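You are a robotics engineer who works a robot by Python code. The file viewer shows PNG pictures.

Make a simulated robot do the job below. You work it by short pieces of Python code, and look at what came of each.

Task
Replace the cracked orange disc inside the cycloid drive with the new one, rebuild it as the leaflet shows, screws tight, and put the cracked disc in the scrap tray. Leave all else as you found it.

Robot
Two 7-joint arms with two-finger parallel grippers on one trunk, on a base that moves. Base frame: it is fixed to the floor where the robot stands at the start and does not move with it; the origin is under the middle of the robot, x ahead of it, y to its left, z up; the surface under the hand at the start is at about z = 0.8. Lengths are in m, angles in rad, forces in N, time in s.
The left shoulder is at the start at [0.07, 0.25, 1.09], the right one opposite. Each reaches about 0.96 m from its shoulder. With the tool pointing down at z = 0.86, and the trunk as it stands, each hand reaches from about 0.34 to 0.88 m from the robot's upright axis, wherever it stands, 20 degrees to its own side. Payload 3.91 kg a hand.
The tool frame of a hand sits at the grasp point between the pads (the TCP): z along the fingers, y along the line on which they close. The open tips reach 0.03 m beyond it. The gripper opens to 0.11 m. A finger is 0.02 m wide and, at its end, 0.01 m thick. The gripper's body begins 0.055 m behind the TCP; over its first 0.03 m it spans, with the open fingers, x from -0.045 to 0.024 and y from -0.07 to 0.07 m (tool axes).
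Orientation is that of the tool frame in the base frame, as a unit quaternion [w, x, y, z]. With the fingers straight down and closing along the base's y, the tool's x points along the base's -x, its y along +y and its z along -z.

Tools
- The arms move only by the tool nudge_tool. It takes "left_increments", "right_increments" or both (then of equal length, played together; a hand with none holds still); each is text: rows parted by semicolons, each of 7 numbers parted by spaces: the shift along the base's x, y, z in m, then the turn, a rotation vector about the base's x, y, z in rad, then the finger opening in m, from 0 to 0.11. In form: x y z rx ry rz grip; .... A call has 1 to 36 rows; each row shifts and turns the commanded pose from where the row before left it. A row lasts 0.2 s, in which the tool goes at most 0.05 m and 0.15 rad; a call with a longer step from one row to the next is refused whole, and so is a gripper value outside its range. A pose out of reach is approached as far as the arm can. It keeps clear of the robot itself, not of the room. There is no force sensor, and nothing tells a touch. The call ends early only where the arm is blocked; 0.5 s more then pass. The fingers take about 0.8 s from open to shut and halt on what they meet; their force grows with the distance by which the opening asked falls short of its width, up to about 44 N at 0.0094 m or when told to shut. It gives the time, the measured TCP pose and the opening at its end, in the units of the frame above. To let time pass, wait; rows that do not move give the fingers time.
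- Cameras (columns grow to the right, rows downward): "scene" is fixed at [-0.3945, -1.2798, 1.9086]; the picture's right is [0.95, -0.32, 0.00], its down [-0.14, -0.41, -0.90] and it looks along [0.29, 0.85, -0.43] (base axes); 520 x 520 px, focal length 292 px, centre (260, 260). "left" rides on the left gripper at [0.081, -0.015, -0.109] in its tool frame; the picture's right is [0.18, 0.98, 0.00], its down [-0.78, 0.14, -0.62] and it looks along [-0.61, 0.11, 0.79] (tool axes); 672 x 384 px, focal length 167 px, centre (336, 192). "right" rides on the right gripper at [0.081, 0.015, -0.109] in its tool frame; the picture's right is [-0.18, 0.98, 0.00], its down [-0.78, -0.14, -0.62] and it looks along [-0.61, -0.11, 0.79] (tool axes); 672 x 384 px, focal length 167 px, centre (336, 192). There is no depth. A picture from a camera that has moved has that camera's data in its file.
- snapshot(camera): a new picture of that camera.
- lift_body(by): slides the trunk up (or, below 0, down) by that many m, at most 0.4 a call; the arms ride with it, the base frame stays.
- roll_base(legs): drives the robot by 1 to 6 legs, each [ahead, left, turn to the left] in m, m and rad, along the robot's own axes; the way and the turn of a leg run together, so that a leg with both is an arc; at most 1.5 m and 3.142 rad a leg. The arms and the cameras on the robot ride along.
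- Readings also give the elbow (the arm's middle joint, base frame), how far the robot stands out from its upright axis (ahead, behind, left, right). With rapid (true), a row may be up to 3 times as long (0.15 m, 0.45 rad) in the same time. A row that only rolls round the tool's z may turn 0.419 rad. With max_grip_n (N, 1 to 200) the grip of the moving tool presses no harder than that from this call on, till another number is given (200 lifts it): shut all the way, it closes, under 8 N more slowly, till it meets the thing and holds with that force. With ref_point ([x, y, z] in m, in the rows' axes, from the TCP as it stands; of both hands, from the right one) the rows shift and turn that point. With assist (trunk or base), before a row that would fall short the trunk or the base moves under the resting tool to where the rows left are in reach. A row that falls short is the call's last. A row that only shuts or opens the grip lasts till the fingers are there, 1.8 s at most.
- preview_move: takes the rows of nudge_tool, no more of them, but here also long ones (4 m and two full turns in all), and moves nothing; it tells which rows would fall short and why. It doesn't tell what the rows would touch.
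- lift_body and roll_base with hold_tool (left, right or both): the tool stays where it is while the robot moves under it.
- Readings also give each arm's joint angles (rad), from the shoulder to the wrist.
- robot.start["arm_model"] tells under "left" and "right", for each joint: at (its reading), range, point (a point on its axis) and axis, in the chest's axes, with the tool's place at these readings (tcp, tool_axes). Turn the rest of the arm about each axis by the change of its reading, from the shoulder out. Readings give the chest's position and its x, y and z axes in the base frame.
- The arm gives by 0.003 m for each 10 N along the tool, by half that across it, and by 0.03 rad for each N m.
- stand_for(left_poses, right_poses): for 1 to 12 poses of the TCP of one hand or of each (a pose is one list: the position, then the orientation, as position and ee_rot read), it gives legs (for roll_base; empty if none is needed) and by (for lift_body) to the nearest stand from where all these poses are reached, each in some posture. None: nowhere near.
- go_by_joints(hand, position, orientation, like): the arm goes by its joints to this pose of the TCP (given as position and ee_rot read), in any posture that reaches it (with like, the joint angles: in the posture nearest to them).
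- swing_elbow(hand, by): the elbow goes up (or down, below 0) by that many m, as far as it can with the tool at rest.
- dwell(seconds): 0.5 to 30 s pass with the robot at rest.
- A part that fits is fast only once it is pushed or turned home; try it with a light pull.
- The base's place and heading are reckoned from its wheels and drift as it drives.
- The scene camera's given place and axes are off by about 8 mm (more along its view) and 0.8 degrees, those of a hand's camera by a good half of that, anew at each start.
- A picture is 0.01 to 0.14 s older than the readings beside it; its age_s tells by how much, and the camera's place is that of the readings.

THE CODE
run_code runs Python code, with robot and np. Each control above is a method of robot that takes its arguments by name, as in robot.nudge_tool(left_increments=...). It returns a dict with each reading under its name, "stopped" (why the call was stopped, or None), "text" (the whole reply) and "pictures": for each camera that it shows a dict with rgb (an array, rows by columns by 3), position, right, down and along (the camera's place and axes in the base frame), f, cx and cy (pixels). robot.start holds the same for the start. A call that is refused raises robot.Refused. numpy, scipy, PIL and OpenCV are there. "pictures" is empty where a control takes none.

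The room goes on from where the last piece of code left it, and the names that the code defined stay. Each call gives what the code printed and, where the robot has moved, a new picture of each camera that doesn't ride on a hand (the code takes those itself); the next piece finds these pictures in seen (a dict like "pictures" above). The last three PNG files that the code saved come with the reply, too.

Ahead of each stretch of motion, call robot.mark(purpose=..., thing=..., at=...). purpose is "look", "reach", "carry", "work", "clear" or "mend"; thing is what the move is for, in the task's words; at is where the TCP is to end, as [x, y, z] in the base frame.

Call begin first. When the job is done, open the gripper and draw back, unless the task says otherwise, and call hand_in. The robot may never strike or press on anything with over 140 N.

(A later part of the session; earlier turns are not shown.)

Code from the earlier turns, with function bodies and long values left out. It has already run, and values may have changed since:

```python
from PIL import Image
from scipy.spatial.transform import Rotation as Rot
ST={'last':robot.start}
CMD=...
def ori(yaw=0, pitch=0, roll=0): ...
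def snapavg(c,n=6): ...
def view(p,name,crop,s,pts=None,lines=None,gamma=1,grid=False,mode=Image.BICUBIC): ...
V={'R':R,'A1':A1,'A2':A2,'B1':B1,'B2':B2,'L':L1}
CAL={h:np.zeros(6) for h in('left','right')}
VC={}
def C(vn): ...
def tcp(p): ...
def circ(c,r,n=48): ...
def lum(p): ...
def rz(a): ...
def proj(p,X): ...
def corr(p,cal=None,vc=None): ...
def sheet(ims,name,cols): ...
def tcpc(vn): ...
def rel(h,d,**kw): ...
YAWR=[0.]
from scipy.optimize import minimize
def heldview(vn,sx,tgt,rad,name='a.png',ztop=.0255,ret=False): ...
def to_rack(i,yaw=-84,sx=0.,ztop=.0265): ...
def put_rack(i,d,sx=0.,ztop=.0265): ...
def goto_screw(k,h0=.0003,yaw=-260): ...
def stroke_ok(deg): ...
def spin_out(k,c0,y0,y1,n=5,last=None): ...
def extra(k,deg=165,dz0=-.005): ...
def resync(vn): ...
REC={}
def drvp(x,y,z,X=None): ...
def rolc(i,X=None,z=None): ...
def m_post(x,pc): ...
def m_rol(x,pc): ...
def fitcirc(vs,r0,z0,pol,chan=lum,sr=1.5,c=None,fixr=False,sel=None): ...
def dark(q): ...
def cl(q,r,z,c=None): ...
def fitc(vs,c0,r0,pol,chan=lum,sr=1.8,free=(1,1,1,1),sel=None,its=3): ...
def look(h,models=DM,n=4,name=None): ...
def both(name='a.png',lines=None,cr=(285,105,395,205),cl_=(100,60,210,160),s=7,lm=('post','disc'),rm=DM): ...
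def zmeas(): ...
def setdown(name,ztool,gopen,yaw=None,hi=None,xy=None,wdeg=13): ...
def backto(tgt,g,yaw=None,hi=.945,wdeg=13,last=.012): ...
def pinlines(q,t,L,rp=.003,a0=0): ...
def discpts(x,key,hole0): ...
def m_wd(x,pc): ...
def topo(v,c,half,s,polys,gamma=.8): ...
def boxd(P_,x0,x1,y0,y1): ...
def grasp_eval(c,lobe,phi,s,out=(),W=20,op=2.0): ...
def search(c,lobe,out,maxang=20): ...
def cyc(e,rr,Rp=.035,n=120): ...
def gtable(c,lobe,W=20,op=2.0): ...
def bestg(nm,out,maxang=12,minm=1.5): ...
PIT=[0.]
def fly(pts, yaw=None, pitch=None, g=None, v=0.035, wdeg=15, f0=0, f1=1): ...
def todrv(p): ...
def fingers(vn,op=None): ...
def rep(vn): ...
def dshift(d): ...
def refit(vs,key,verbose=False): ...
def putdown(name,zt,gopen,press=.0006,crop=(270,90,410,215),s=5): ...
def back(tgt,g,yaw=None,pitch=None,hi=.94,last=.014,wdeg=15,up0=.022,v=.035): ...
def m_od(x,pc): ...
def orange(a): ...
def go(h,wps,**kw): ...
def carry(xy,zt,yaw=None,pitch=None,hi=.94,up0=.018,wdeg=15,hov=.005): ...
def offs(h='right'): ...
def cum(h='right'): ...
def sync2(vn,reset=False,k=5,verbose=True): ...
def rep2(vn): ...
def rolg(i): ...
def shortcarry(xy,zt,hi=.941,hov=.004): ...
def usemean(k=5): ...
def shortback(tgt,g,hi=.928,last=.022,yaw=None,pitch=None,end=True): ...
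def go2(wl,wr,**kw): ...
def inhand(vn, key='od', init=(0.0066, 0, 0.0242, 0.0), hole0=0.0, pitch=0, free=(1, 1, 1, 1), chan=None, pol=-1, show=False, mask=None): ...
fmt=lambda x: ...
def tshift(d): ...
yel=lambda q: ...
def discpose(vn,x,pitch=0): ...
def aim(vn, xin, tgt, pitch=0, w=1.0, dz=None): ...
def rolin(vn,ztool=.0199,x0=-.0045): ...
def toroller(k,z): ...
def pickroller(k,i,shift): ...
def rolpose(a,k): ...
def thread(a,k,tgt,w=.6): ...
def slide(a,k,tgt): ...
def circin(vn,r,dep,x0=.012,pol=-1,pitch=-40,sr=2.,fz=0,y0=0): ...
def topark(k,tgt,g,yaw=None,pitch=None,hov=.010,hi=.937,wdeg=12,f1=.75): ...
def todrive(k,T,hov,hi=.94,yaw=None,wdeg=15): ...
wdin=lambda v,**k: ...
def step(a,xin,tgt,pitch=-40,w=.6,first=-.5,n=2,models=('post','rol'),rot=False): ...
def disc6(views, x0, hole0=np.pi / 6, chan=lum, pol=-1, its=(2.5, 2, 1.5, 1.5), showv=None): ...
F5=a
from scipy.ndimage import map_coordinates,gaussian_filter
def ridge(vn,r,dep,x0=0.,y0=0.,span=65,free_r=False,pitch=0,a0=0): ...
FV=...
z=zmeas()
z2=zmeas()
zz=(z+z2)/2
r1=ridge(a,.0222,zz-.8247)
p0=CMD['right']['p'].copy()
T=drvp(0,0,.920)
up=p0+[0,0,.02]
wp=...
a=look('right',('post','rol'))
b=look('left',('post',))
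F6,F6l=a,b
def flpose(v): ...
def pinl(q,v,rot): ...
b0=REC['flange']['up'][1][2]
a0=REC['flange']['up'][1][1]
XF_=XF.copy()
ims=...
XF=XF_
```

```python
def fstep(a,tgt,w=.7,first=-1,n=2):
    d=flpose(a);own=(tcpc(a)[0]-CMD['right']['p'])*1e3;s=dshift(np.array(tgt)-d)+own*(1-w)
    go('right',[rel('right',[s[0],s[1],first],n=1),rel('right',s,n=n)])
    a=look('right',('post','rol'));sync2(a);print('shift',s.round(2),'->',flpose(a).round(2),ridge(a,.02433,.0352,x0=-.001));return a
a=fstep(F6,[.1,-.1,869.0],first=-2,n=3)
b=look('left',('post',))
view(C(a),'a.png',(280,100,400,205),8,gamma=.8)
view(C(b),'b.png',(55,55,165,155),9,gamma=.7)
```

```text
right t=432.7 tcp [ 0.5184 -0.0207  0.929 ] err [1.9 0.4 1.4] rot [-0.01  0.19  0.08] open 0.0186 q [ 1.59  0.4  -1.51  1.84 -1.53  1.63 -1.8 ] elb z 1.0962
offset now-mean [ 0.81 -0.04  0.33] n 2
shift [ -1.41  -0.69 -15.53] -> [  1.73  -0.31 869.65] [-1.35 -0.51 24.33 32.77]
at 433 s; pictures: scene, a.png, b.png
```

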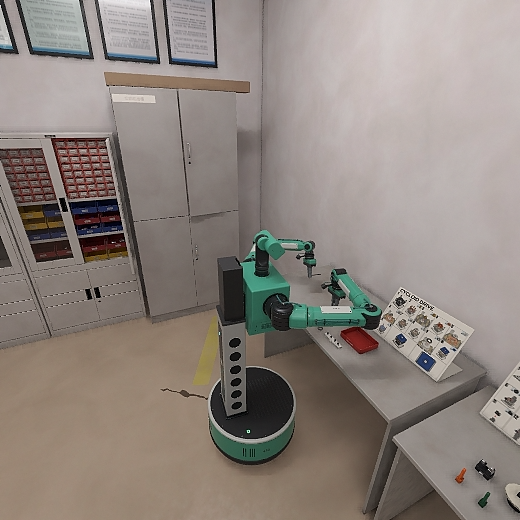

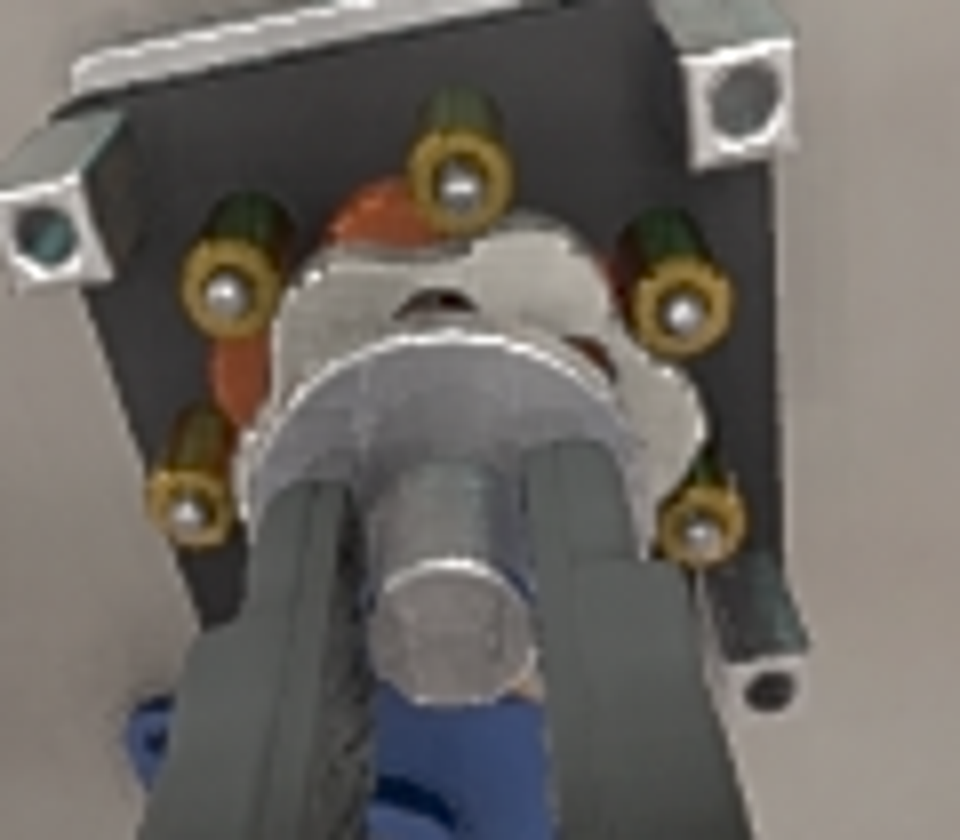

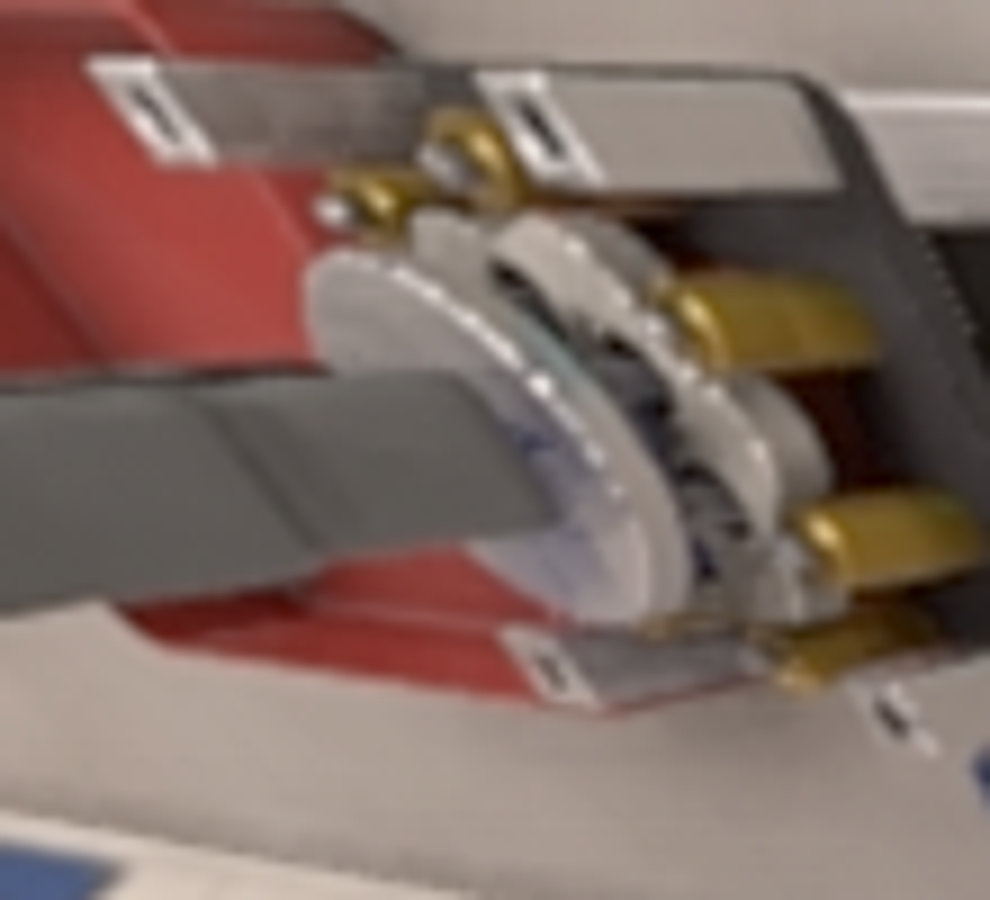

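```python
a=fstep(a,[.1,-.3,863.0],w=.9,first=-.5,n=2)
view(C(a),'a.png',(280,100,400,205),8,gamma=.8)
```

```text
right t=433.6 tcp [ 0.5145 -0.0213  0.921 ] err [-1.2  0.  -0.4] rot [-0.07  0.17 -0.05] open 0.0186 q [ 1.58  0.4  -1.52  1.85 -1.54  1.62 -1.8 ] elb z 1.0936
offset now-mean [ 0.07 -0.02 -0.08] n 3
shift [-1.54 -0.16 -6.62] -> [ -0.49  -0.3  862.58] [-1.41 -0.53 24.33 37.08]
at 434 s; pictures: scene, a.png
```

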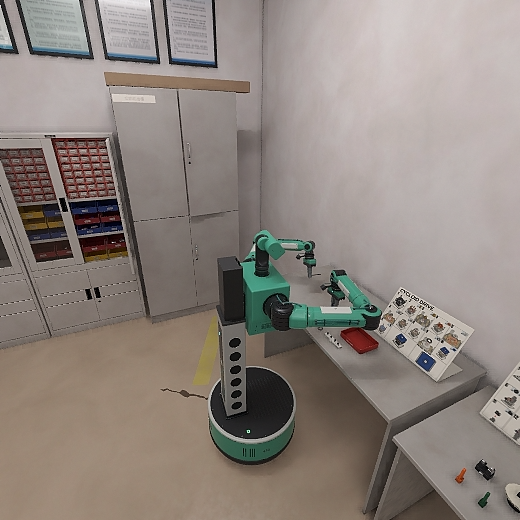

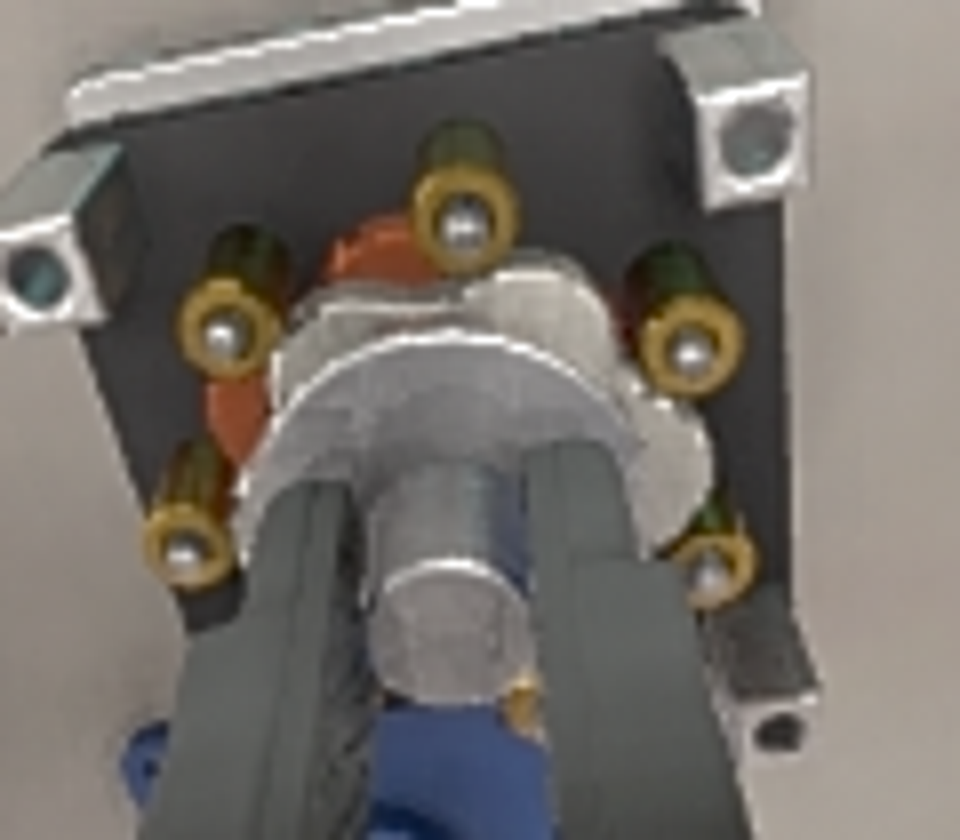

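```python
a=fstep(a,[.0,-.2,861.0],w=.9,first=-.3,n=1)
assert flpose(a)[2]<862.2
robot.mark(purpose='clear',thing='output flange',at=list(CMD['right']['p']+[0,0,.026]))
go('right',[dict(g=.030,n=1),rel('right',[0,0,26],n=2)],quiet=True)
a=look('right',('post','rol'));b=look('left',('post',));sync2(a);F9,F9l=a,b
def ridgew(v,r,z,span=65):
    t,Rt=tcpc(v);c0=Rt.inv().apply(drvp(0,0,z)-t);x=ridge(v,r,c0[2],c0[0],c0[1],span=span)
    return np.r_[todrv(t+Rt.apply([x[0]/1e3,x[1]/1e3,c0[2]]))*1e3,x[3]].round(2)
print('flange',ridgew(a,.02433,.885),'shaft',ridgew(a,.0092,.909,75))
view(C(a),'a.png',(280,80,400,195),8,gamma=.8)
view(C(b),'b.png',(55,55,165,155),9,gamma=.7,lines=[proj(C(b),drvp(0,0,z)+circ([0,0,0],r,40)) for z,r in((.885,.0243),(.909,.0095))])
BV=[REC['bearing']['seat'][0]]+[u_[1] for u_ in REC['bearing']['up']]+[REC['bearing']['park']['v'],REC['bearing']['park']['open']]
sheet([np.array(view(V[v],None,(300,125,380,205),6,gamma=.8)) for v in BV],'c.png',3)
for v in BV[:3]: rep2(v)
print([ (v,np.round(np.array(V[v]['read']['right_position'])*1e3,1),np.round(tcp(V[v])[0]*1e3,1)) for v in BV[3:]])
```

```text
right t=434.2 tcp [ 0.5148 -0.0195  0.9192] err [-1.5  1.7 -0.5] rot [-0.04  0.24  0.04] open 0.0186 q [ 1.58  0.4  -1.52  1.84 -1.55  1.62 -1.8 ] elb z 1.0943
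offset now-mean [ 0.14 -0.21  0.35] n 4
shift [ 0.48  0.14 -1.59] -> [  0.03  -0.45 861.54] [-1.41 -0.53 24.33 36.87]
offset now-mean [-0.28 -0.1   0.22] n 5
flange [ -0.19  -0.15 885.    36.13] shaft [  0.01   0.01 909.    25.18]
r140 tips(drv) [ -0.18  -0.76 885.89] yaw 90.17 z axis lean [ 0.04 -0.05] vc [ 0.9 -1.2 -0.6]
r142 tips(drv) [ -0.77  -1.31 896.18] yaw 90.1 z axis lean [ 0.11 -0.03] vc [ 1.1 -0.5 -0.3]
r144 tips(drv) [ -0.6   -1.66 916.18] yaw 90.12 z axis lean [ 0.13 -0.04] vc [-1.1  0.8 -0.1]
[('r146', array([399.4, -76.6, 831.3]), array([399.8, -75.1, 831.9])), ('r147', array([399.1, -76.6, 831.6]), array([399.5, -75. , 832.2]))]
at 436 s; pictures: scene, a.png, b.png, c.png
```

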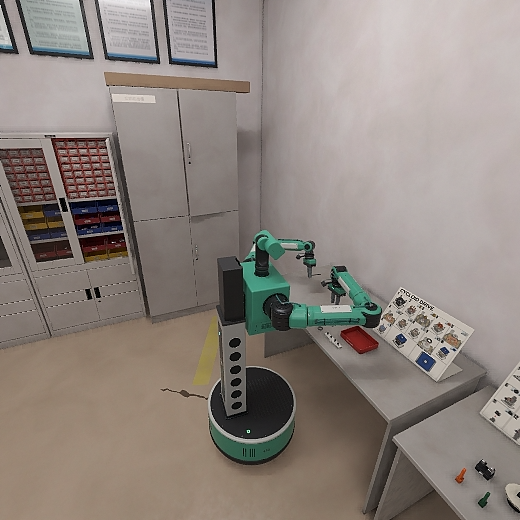

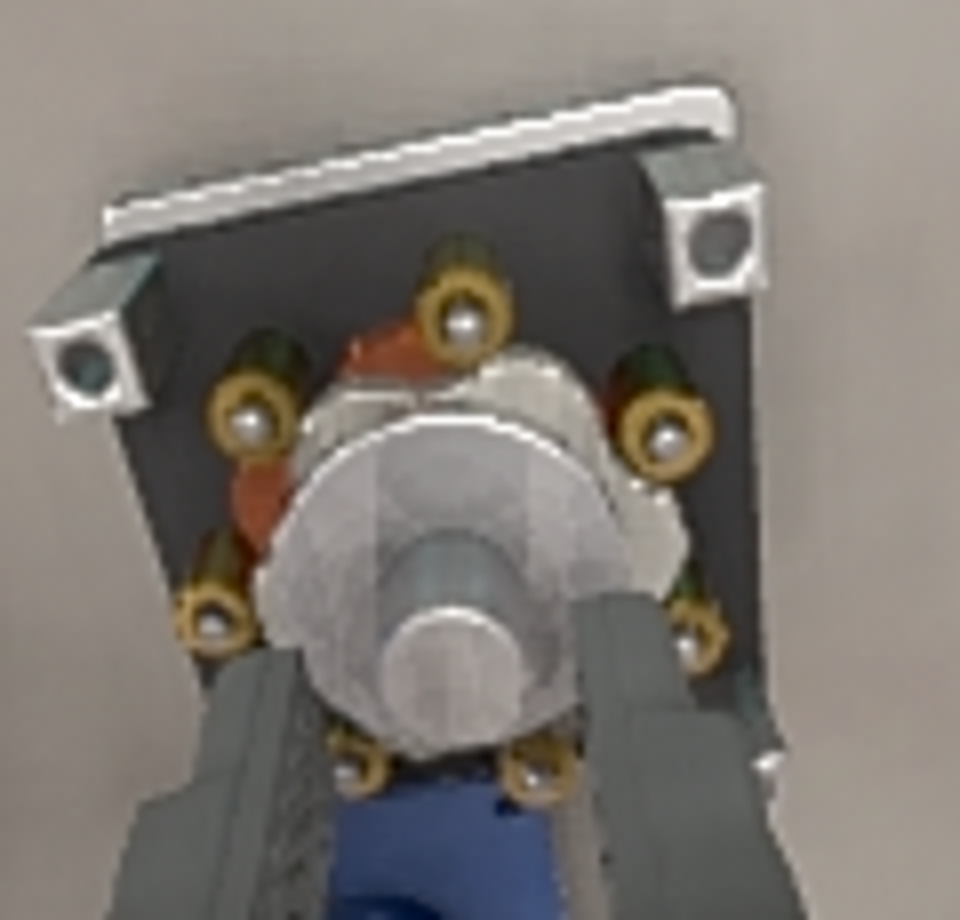

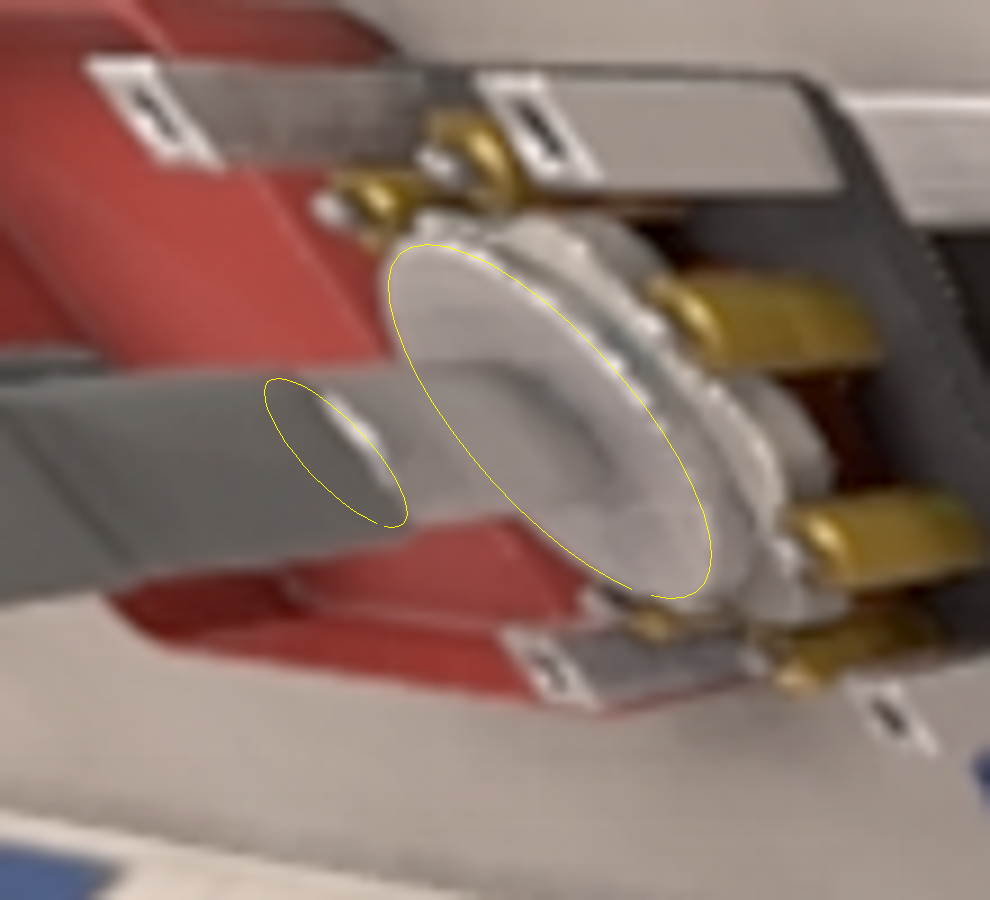

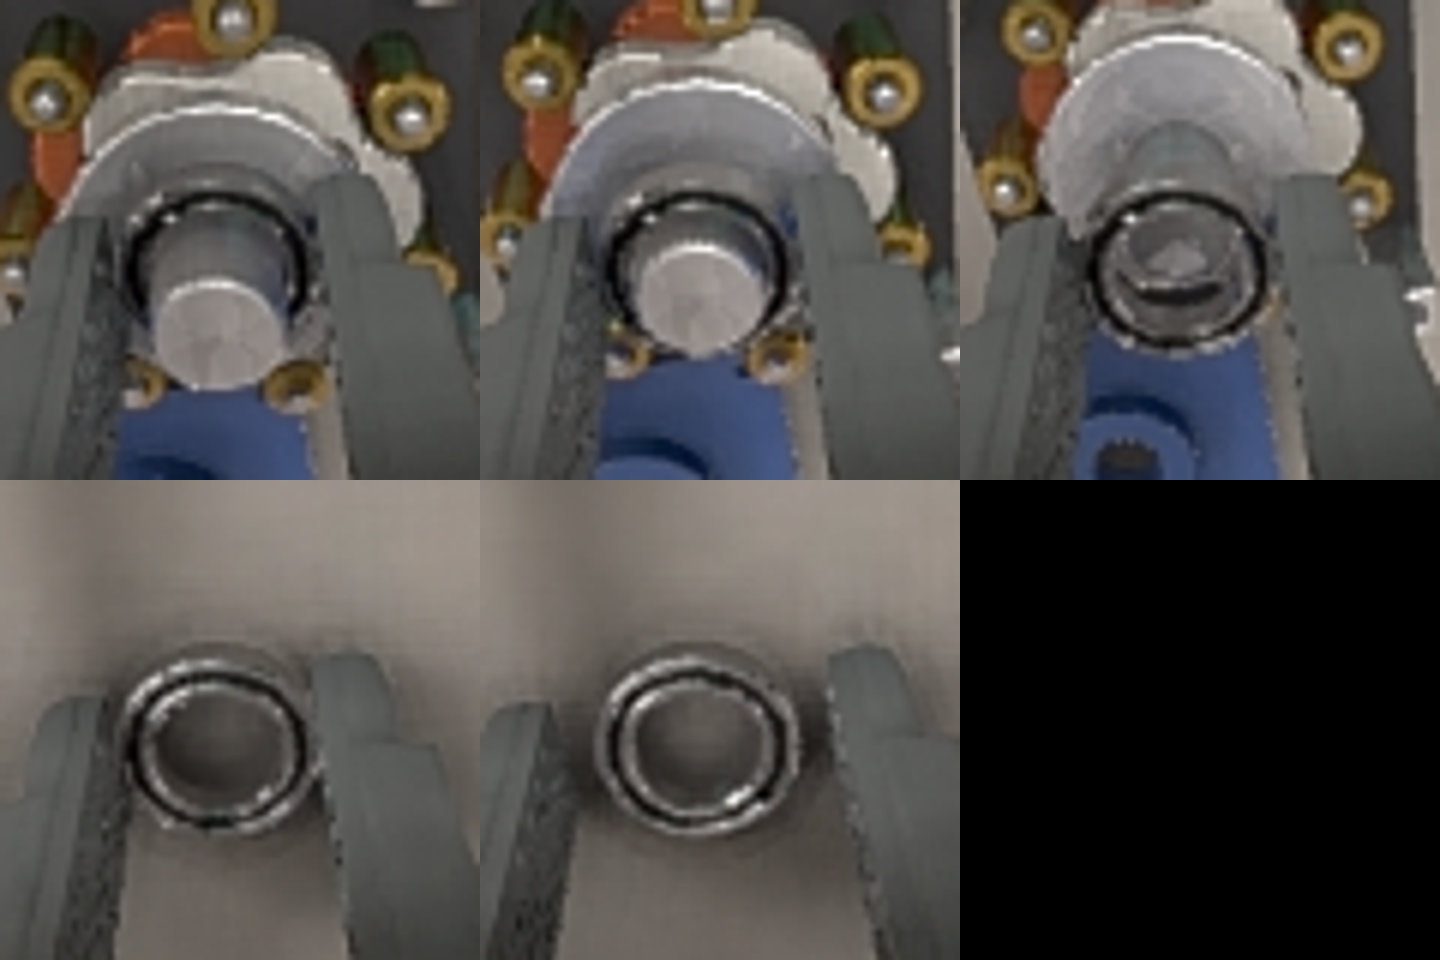

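```python
def dring(vn,r,dep,x0=0.,y0=0.,free_r=False,span=180):
    q=corr(V[vn],CAL['right'],np.zeros(6));t,Rt=tcp(V[vn]);g=lum(q);g=np.log(g+15);g=gaussian_filter(g,.5)-gaussian_filter(g,2.)
    an=np.radians(np.linspace(-span,span,90));u=np.c_[np.cos(an),np.sin(an),0*an]
    def f_(z):
        rr=z[2]*1e-3 if free_r else r
        uv=proj(q,t+Rt.apply(u*rr+[z[0]*1e-3,z[1]*1e-3,dep]));return map_coordinates(g,[uv[:,1]-.5,uv[:,0]-.5],order=1).mean()
    best=min(([x0*1e3+dx,y0*1e3+dy,r*1e3] for dx in np.arange(-3,3.1,.5) for dy in np.arange(-3,3.1,.5)),key=f_)
    o=minimize(f_,best,method='Nelder-Mead',options=dict(initial_simplex=np.array(best)+np.r_[[[0,0,0]],np.eye(3)*.3],xatol=.005));return np.round(np.r_[o.x[:2],o.x[2] if free_r else r*1e3,-o.fun],2)
for v in BV: print(v,dring(v,.0132,.0234,free_r=True),dring(v,.0132,.0234,span=100))
BP_=np.array([.3995,-.0757,.8318]);p0=CMD['right']['p'].copy()
robot.mark(purpose='reach',thing='bearing',at=list(BP_))
wp=fly([np.r_[p0[:2]*.85+BP_[:2]*.15,.949],np.r_[p0[:2]*.3+BP_[:2]*.7,.935],np.r_[BP_[:2],.895],BP_+[0,0,.028]],g=.040,v=.033)+[dict(p=BP_+[0,0,.012],n=2)]
go('right',wp,rapid=True)
a=look('right',());z=zmeas();r1=dring(a,.0132,z-.8082);print(z,r1)
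view(C(a),'a.png',(270,90,410,215),6,gamma=.8)
```

```text
r140 [-0.02  0.09 13.28  0.36] [ 0.12  0.08 13.2   0.54]
r142 [-0.24  0.05 13.38  0.38] [ 0.12  0.09 13.2   0.55]
r144 [ 0.06  0.12 13.12  0.52] [ 0.1   0.08 13.2   0.54]
r146 [ 0.4   0.03 13.13  0.47] [ 0.31  0.04 13.2   0.53]
r147 [ 0.7  -0.05 12.97  0.46] [ 0.4   0.05 13.2   0.48]
right t=437.5 tcp [ 0.3972 -0.0762  0.8431] err [-2.3 -0.5 -0.7] rot [-0.12  0.23 -0.11] open 0.0398 q [ 1.46  0.56 -1.63  2.24 -1.71  1.54 -1.56] elb z 1.0509
0.8428435077107685 [-1.12  0.37 13.2   0.42]
at 438 s; pictures: scene, a.png
```

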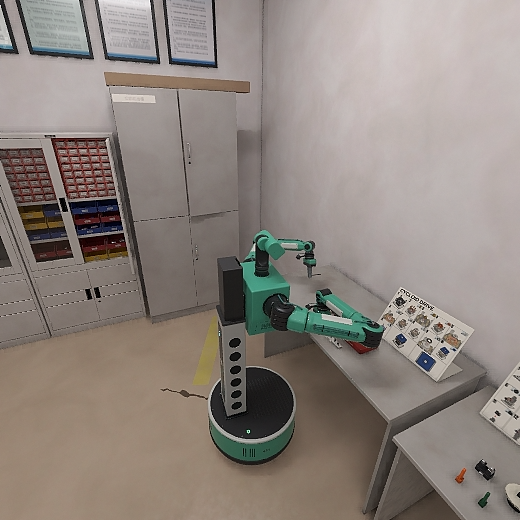

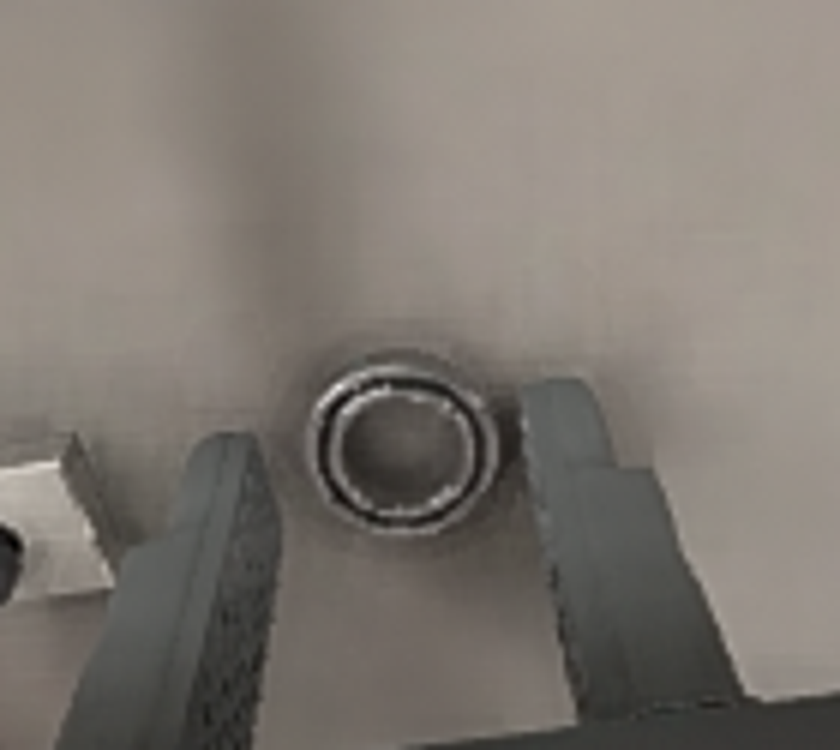

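```python
go('right',[rel('right',tshift([-.7,.3,6]),n=1),rel('right',tshift([-.7,.3,11]),n=2,g=.036)])
a=look('right',());z=zmeas();r1=dring(a,.0132,z-.8082);print(z,r1)
assert abs(r1[1])<1.5 and abs(r1[0])<2 and z<.8335
go('right',[rel('right',tshift([r1[0]*.6,(r1[1]-.05)*.8,0]),g=.025,n=1),dict(n=3)])
a=look('right',());zz=(z+zmeas())/2;REC['bearing']['pick']=a;DEPB=zz-.8082
print(zmeas(),dring(a,.0132,DEPB),dring(a,.0132,DEPB,free_r=True))
assert .029<ST['move']['right_opening']<.033
usemean(5);p0=CMD['right']['p'].copy();T=drvp(0,0,.916)
robot.mark(purpose='carry',thing='bearing',at=list(T))
up=p0+[0,0,.02];CMD['right']['p']=up
wp=[dict(p=up,n=1)]+fly([p0+[0,0,.06],np.r_[p0[:2]*.8+T[:2]*.2,.935],np.r_[p0[:2]*.35+T[:2]*.65,.957],np.r_[T[:2],.956]],v=.033)+[dict(p=np.r_[T[:2],.9435],n=2)]
CMD['right']['p']=p0;go('right',wp,rapid=True)
a=look('right',('post','rol'));b=look('left',('post',));rep2(a);sync2(a);B6=a
r1=dring(a,.0132,DEPB);XB=np.array([r1[0]/1e3,r1[1]/1e3,DEPB,0]);print(r1,discpose(a,XB).round(2),'flange',ridgew(a,.02433,.885))
view(C(a),'a.png',(280,80,400,205),8,gamma=.8)
view(C(b),'b.png',(45,55,155,155),9,gamma=.7)
```

```text
right t=438.4 tcp [ 0.3997 -0.0747  0.8333] err [-0.4  0.6  0.5] rot [-0.25  0.2  -0.01] open 0.0359 q [ 1.45  0.56 -1.64  2.23 -1.74  1.53 -1.56] elb z 1.0417
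0.8337185318776326 [ 0.01 -1.05 13.2   0.43]
Traceback (most recent call last):
  File "code174", line 3, in <module>
    assert abs(r1[1])<1.5 and abs(r1[0])<2 and z<.8335
           ^^^^^^^^^^^^^^^^^^^^^^^^^^^^^^^^^^^^^^^^^^^
AssertionError
at 438 s; pictures: scene
```

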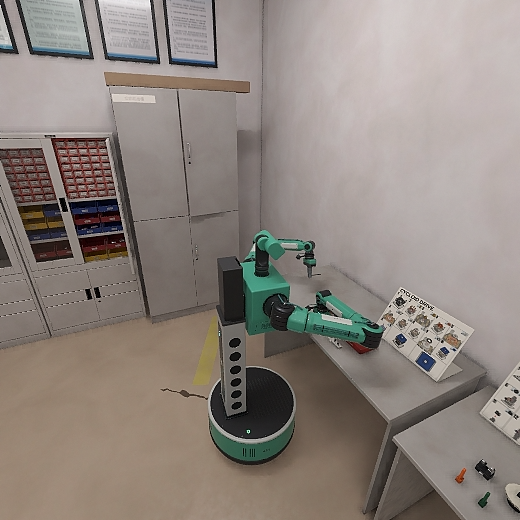

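```python
go('right',[rel('right',tshift([0,-.8,1.3]),n=1),dict(g=.025,n=1),dict(n=1)])
a=look('right',());zz=(zmeas()*2+z-.0013)/3;REC['bearing']['pick']=a;DEPB=zz-.8082
print(zmeas(),DEPB,dring(a,.0132,DEPB),dring(a,.0132,DEPB,free_r=True))
assert .029<ST['move']['right_opening']<.033
usemean(5);p0=CMD['right']['p'].copy();T=drvp(0,0,.916)
robot.mark(purpose='carry',thing='bearing',at=list(T))
up=p0+[0,0,.02];CMD['right']['p']=up
wp=[dict(p=up,n=1)]+fly([p0+[0,0,.06],np.r_[p0[:2]*.8+T[:2]*.2,.935],np.r_[p0[:2]*.35+T[:2]*.65,.957],np.r_[T[:2],.956]],v=.033)+[dict(p=np.r_[T[:2],.9440],n=2)]
CMD['right']['p']=p0;go('right',wp,rapid=True)
a=look('right',('post','rol'));b=look('left',('post',));rep2(a);sync2(a);B6=a;B6l=b
r1=dring(a,.0132,DEPB);XB=np.array([r1[0]/1e3,r1[1]/1e3,DEPB,0]);print(r1,discpose(a,XB).round(2),'flange',ridgew(a,.02433,.885))
view(C(a),'a.png',(280,80,400,205),8,gamma=.8)
view(C(b),'b.png',(45,55,155,155),9,gamma=.7)
```

```text
right t=439.3 tcp [ 0.4002 -0.0755  0.8324] err [-0.1  0.6  0.9] rot [ 0.14  0.18 -0.06] open 0.0306 q [ 1.44  0.57 -1.64  2.24 -1.74  1.52 -1.57] elb z 1.0401
0.8318147690704585 0.02381602333951649 [ 0.39  0.13 13.2   0.46] [ 0.4   0.18 13.1   0.46]
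right t=441.7 tcp [ 0.5176 -0.0214  0.9428] err [ 0.2 -0.1 -1.2] rot [-0.15  0.04 -0.11] open 0.0306 q [ 1.62  0.4  -1.5   1.84 -1.51  1.65 -1.8 ] elb z 1.1031
r291 tips(drv) [  0.21  -0.58 912.59] yaw 90.01 z axis lean [-0.06 -0.16] vc [ 0.1 -0.4 -0.2]
offset now-mean [ 0.07 -0.35 -1.22] n 6
[ 0.24  0.23 13.2   0.48] [ -0.02  -0.33 918.77  90.01] flange [ -0.33  -0.28 885.    36.75]
at 442 s; pictures: scene, a.png, b.png
```

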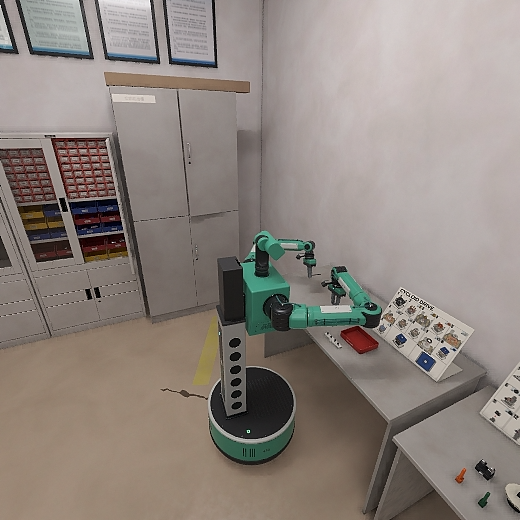

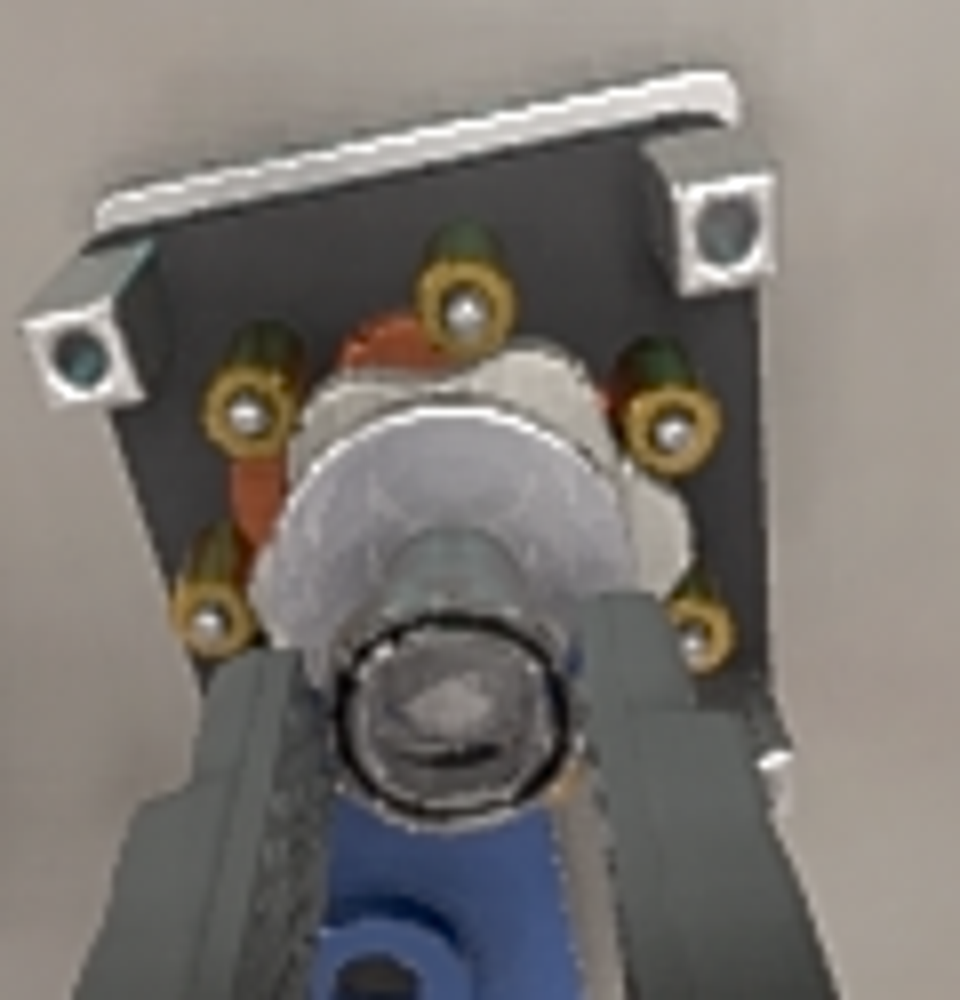

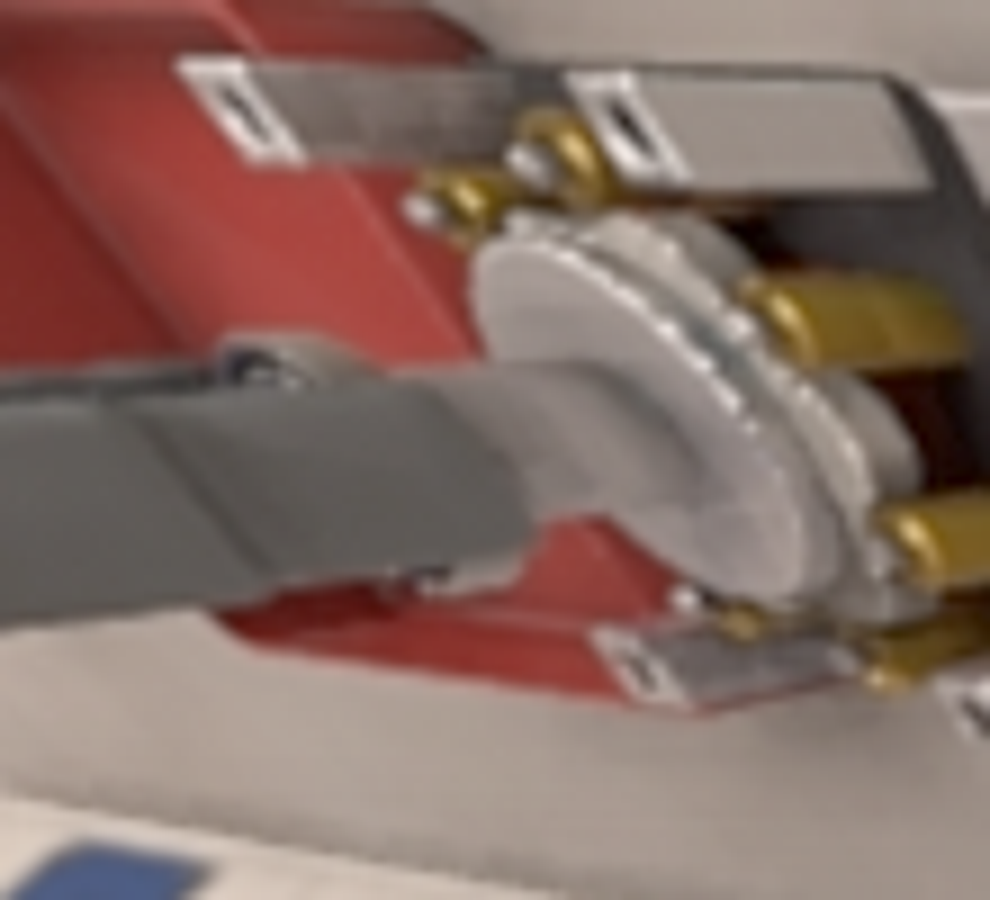

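```python
a,d=step(B6,XB,[-.15,-.15,913.0,0],pitch=0,w=.6,first=-.5,n=2)
print(dring(a,.0132,DEPB),dring(a,.0132,DEPB,free_r=True),'flange',ridgew(a,.02433,.885))
view(C(a),'a.png',(280,80,400,205),8,gamma=.8)
```

```text
right t=442.6 tcp [ 0.5165 -0.0209  0.9399] err [-1.   0.6  2.3] rot [-0.16  0.1   0.09] open 0.0306 q [ 1.61  0.4  -1.5   1.84 -1.51  1.64 -1.8 ] elb z 1.1004
offset now-mean [-0.05  0.22  1.33] n 7
shift [-0.12  0.03 -6.26] -90.01 -> [ -0.38   0.31 915.3   90.21]
[-0.01  0.34 13.2   0.4 ] [ 0.1   0.32 12.79  0.5 ] flange [  0.02  -0.16 885.    39.01]
at 443 s; pictures: scene, a.png
```

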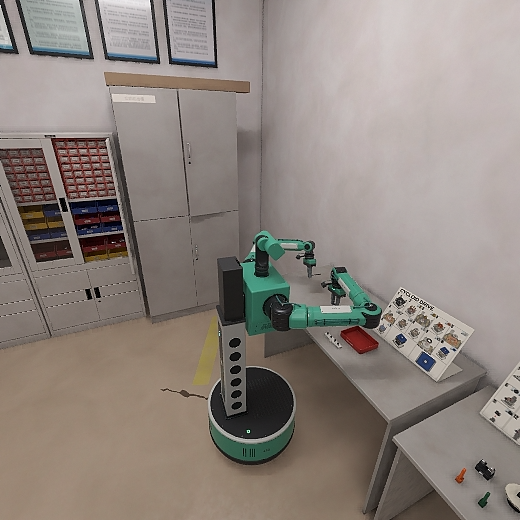

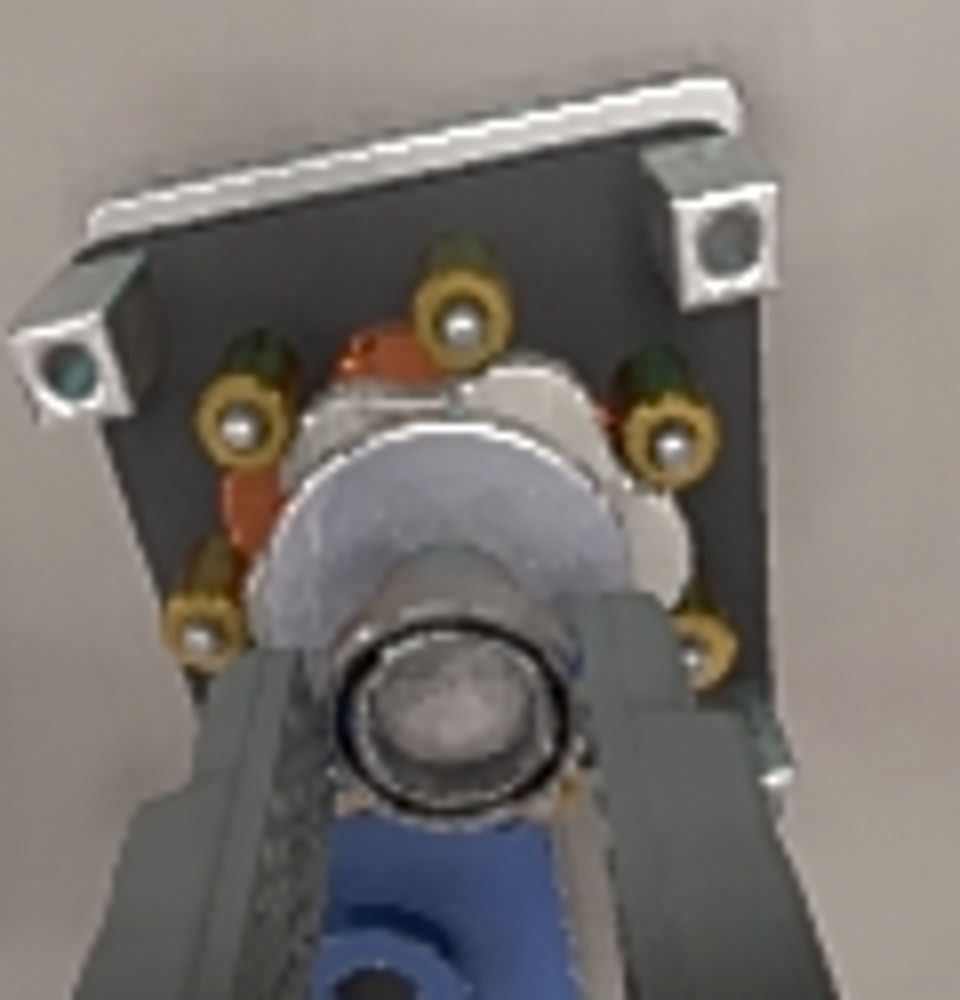

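```python
def dringt(vn,r,dep):
    q=corr(V[vn],CAL['right'],np.zeros(6));t,Rt=tcp(V[vn]);g=lum(q);g=np.log(g+15);g=gaussian_filter(g,.5)-gaussian_filter(g,1.5)
    an=np.radians(np.linspace(-180,180,120));u=np.c_[np.cos(an),np.sin(an),0*an]
    def f_(z):
        uv=proj(q,t+Rt.apply(Rot.from_euler('y',z[2],degrees=True).apply(u*r)+[z[0]*1e-3,z[1]*1e-3,dep+z[3]*1e-3]));return map_coordinates(g,[uv[:,1]-.5,uv[:,0]-.5],order=1).mean()+1e-3*z[3]**2
    o=min((minimize(f_,[0,0,t0_,0],method='Nelder-Mead',options=dict(initial_simplex=np.r_[[[0,0,t0_,0]],np.diag([.4,.4,2,.5])+[0,0,t0_,0]],xatol=.005)) for t0_ in(-6,0,6)),key=lambda o:o.fun);return np.round(np.r_[o.x,-o.fun],2)
B7=a;V['rz4']=snapavg('right',12);VC['rz4']=VC[a]
for v in BV[2:]+[REC['bearing']['pick'],B6,B7,'rz4']: print(v,dringt(v,.0132,DEPB))
b=look('left',('post',),n=12)
sheet([np.array(view(C(v),None,(312,148,362,188),12,gamma=1,mode=Image.LANCZOS)) for v in(B6,'rz4')]+[np.array(view(C(v),None,(62,85,122,130),10,gamma=1,mode=Image.LANCZOS)) for v in(B6l,b)],'a.png',2)
print(ST['move']['right_position'],ST['right'][0],CMD['right']['p'])
```

```text
r144 [-0.66 -0.02 -1.62  0.86  0.43]
r146 [-0.2  -0.01 -0.44  0.54  0.4 ]
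r147 [-0.36 -0.18  0.37  1.24  0.41]
r290 [-0.03  0.08  0.26  0.71  0.4 ]
r291 [-0.12  0.14  0.55  0.68  0.41]
r293 [-0.9   0.14  3.46  1.57  0.42]
rz4 [-0.92  0.13  3.44  1.62  0.42]
[0.5167, -0.0212, 0.9387] [ 0.5165 -0.0209  0.9399] [ 0.5174 -0.0215  0.9378]
at 443 s; pictures: a.png
```

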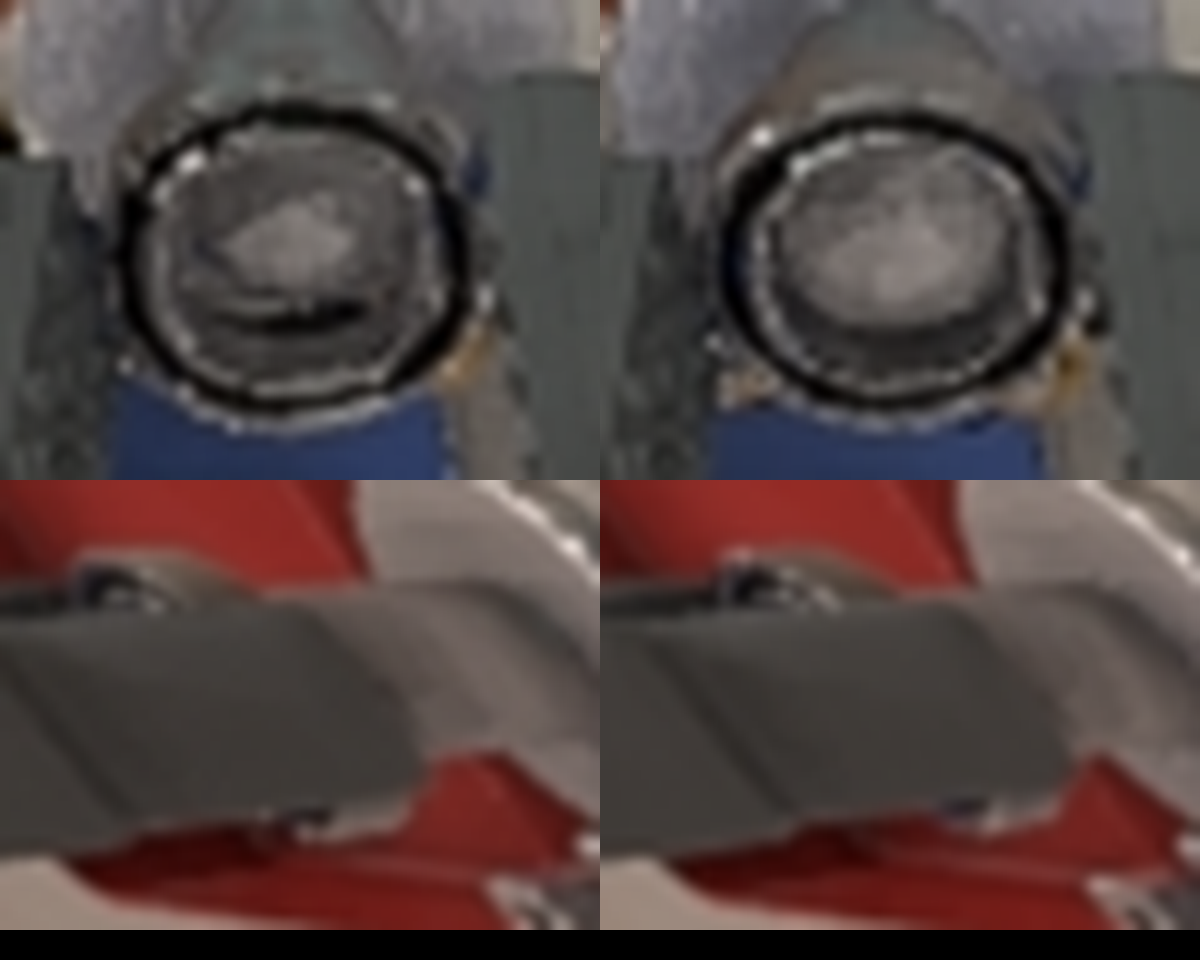

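```python
off=np.array([0,0,-.029]);dR=ori(YAWR[0],2.8)*ori(YAWR[0],0).inv()
s=dshift([-.35,-.5,0])+(off-dR.apply(off))*1e3;print(s)
PIT[0]=2.8
go('right',[rel('right',s+[0,0,.3],R=ori(YAWR[0],PIT[0]),n=1),rel('right',s+[0,0,-2],n=2)])
a=look('right',('post','rol'));rep2(a);print('offset',np.round((tcpc(a)[0]-CMD['right']['p'])*1e3,2))
x=dringt(a,.0132,DEPB);t,Rt=tcpc(a);print(x,'centre',(todrv(t+Rt.apply([x[0]/1e3,x[1]/1e3,DEPB+x[3]/1e3]))*1e3).round(2),'flange',ridgew(a,.02433,.885))
view(C(a),'a.png',(280,80,400,205),8,gamma=.8)
```

```text
[-1.7071 -0.6783 -0.0346]
right t=443.6 tcp [ 0.5158 -0.0223  0.9354] err [ 0.1 -0.1 -0.4] rot [-0.08  0.15 -0.04] open 0.0306 q [ 1.62  0.41 -1.51  1.87 -1.56  1.62 -1.78] elb z 1.1031
r295 tips(drv) [  0.27  -0.6  905.29] yaw 90.08 z axis lean [ 2.64 -0.06] vc [ 0.6  0.2 -0.1]
offset [ 0.7   0.09 -0.5 ]
[-0.8   0.04  4.47  1.22  0.43] centre [  0.84  -0.55 910.28] flange [  0.9   -1.04 885.04  37.66]
at 444 s; pictures: scene, a.png
```

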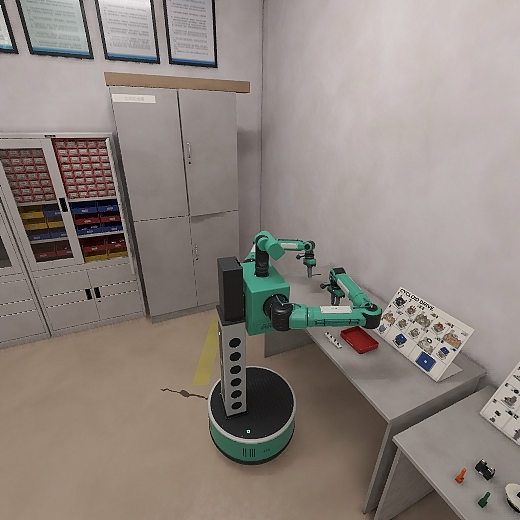

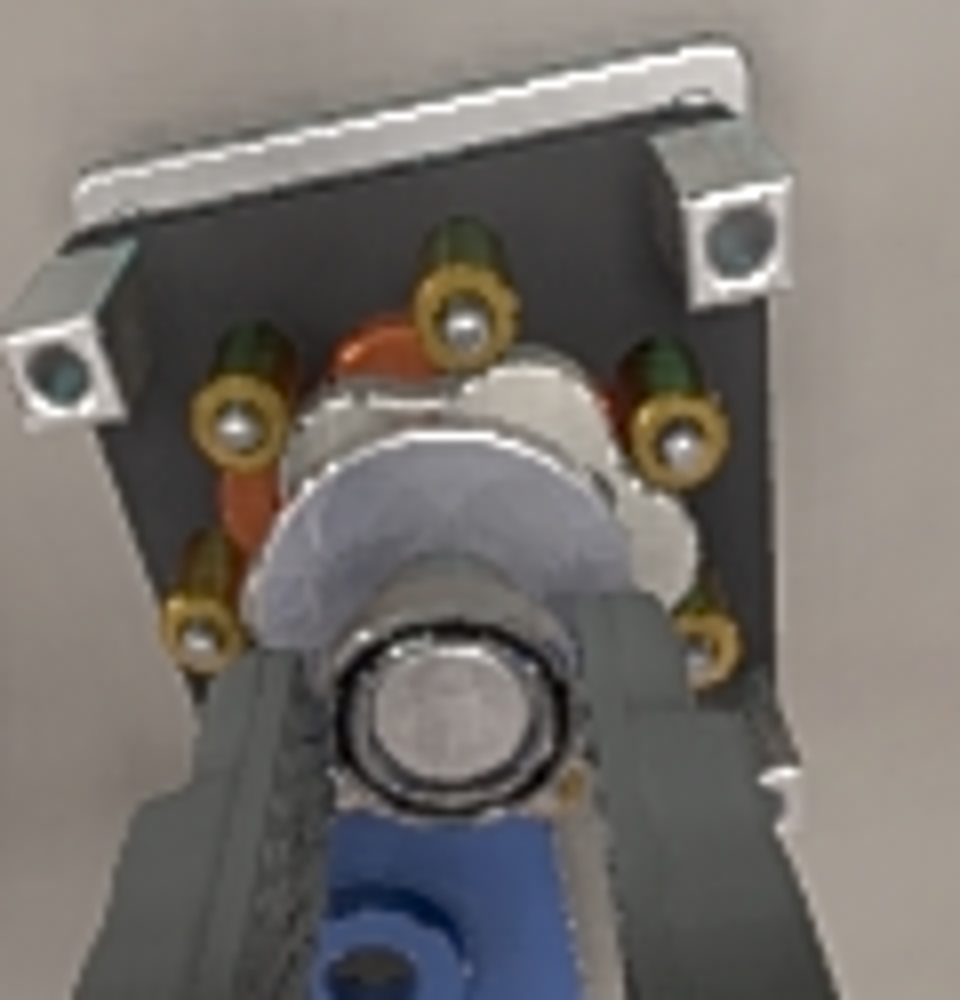

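```python
s=dshift([-.8,.7,0])
go('right',[rel('right',s+[0,0,-4],n=1),rel('right',s+[0,0,-13],n=2),rel('right',s+[0,0,-18.6],n=2)])
a=look('right',('post','rol'));rep2(a);print('offset',np.round((tcpc(a)[0]-CMD['right']['p'])*1e3,2))
t,Rt=tcpc(a);x=dring(a,.0132,DEPB+.0005,span=100);print(x,'centre',(todrv(t+Rt.apply([x[0]/1e3,x[1]/1e3,DEPB+.0005]))*1e3).round(2),'flange',ridgew(a,.02433,.885),'shaft',ridgew(a,.0092,.909,75))
sheet([np.array(view(C(v),None,(290,105,390,205),6,gamma=.8)) for v in(BV[0],a)],'a.png',2)
```

```text
right t=444.9 tcp [ 0.5146 -0.0232  0.9171] err [-0.2 -1.7 -0. ] rot [-0.01  0.06 -0.04] open 0.0306 q [ 1.59  0.41 -1.53  1.88 -1.59  1.6  -1.77] elb z 1.0928
r296 tips(drv) [ -1.43  -0.01 887.16] yaw 90.09 z axis lean [2.74 0.01] vc [0.  1.5 0. ]
offset [-0.23 -0.16 -0.03]
[-0.38  0.1  13.2   0.52] centre [ -1.33   0.09 892.85] flange [ -0.14  -0.87 884.99  36.83] shaft [  0.21  -0.32 909.01  23.33]
at 445 s; pictures: scene, a.png
```

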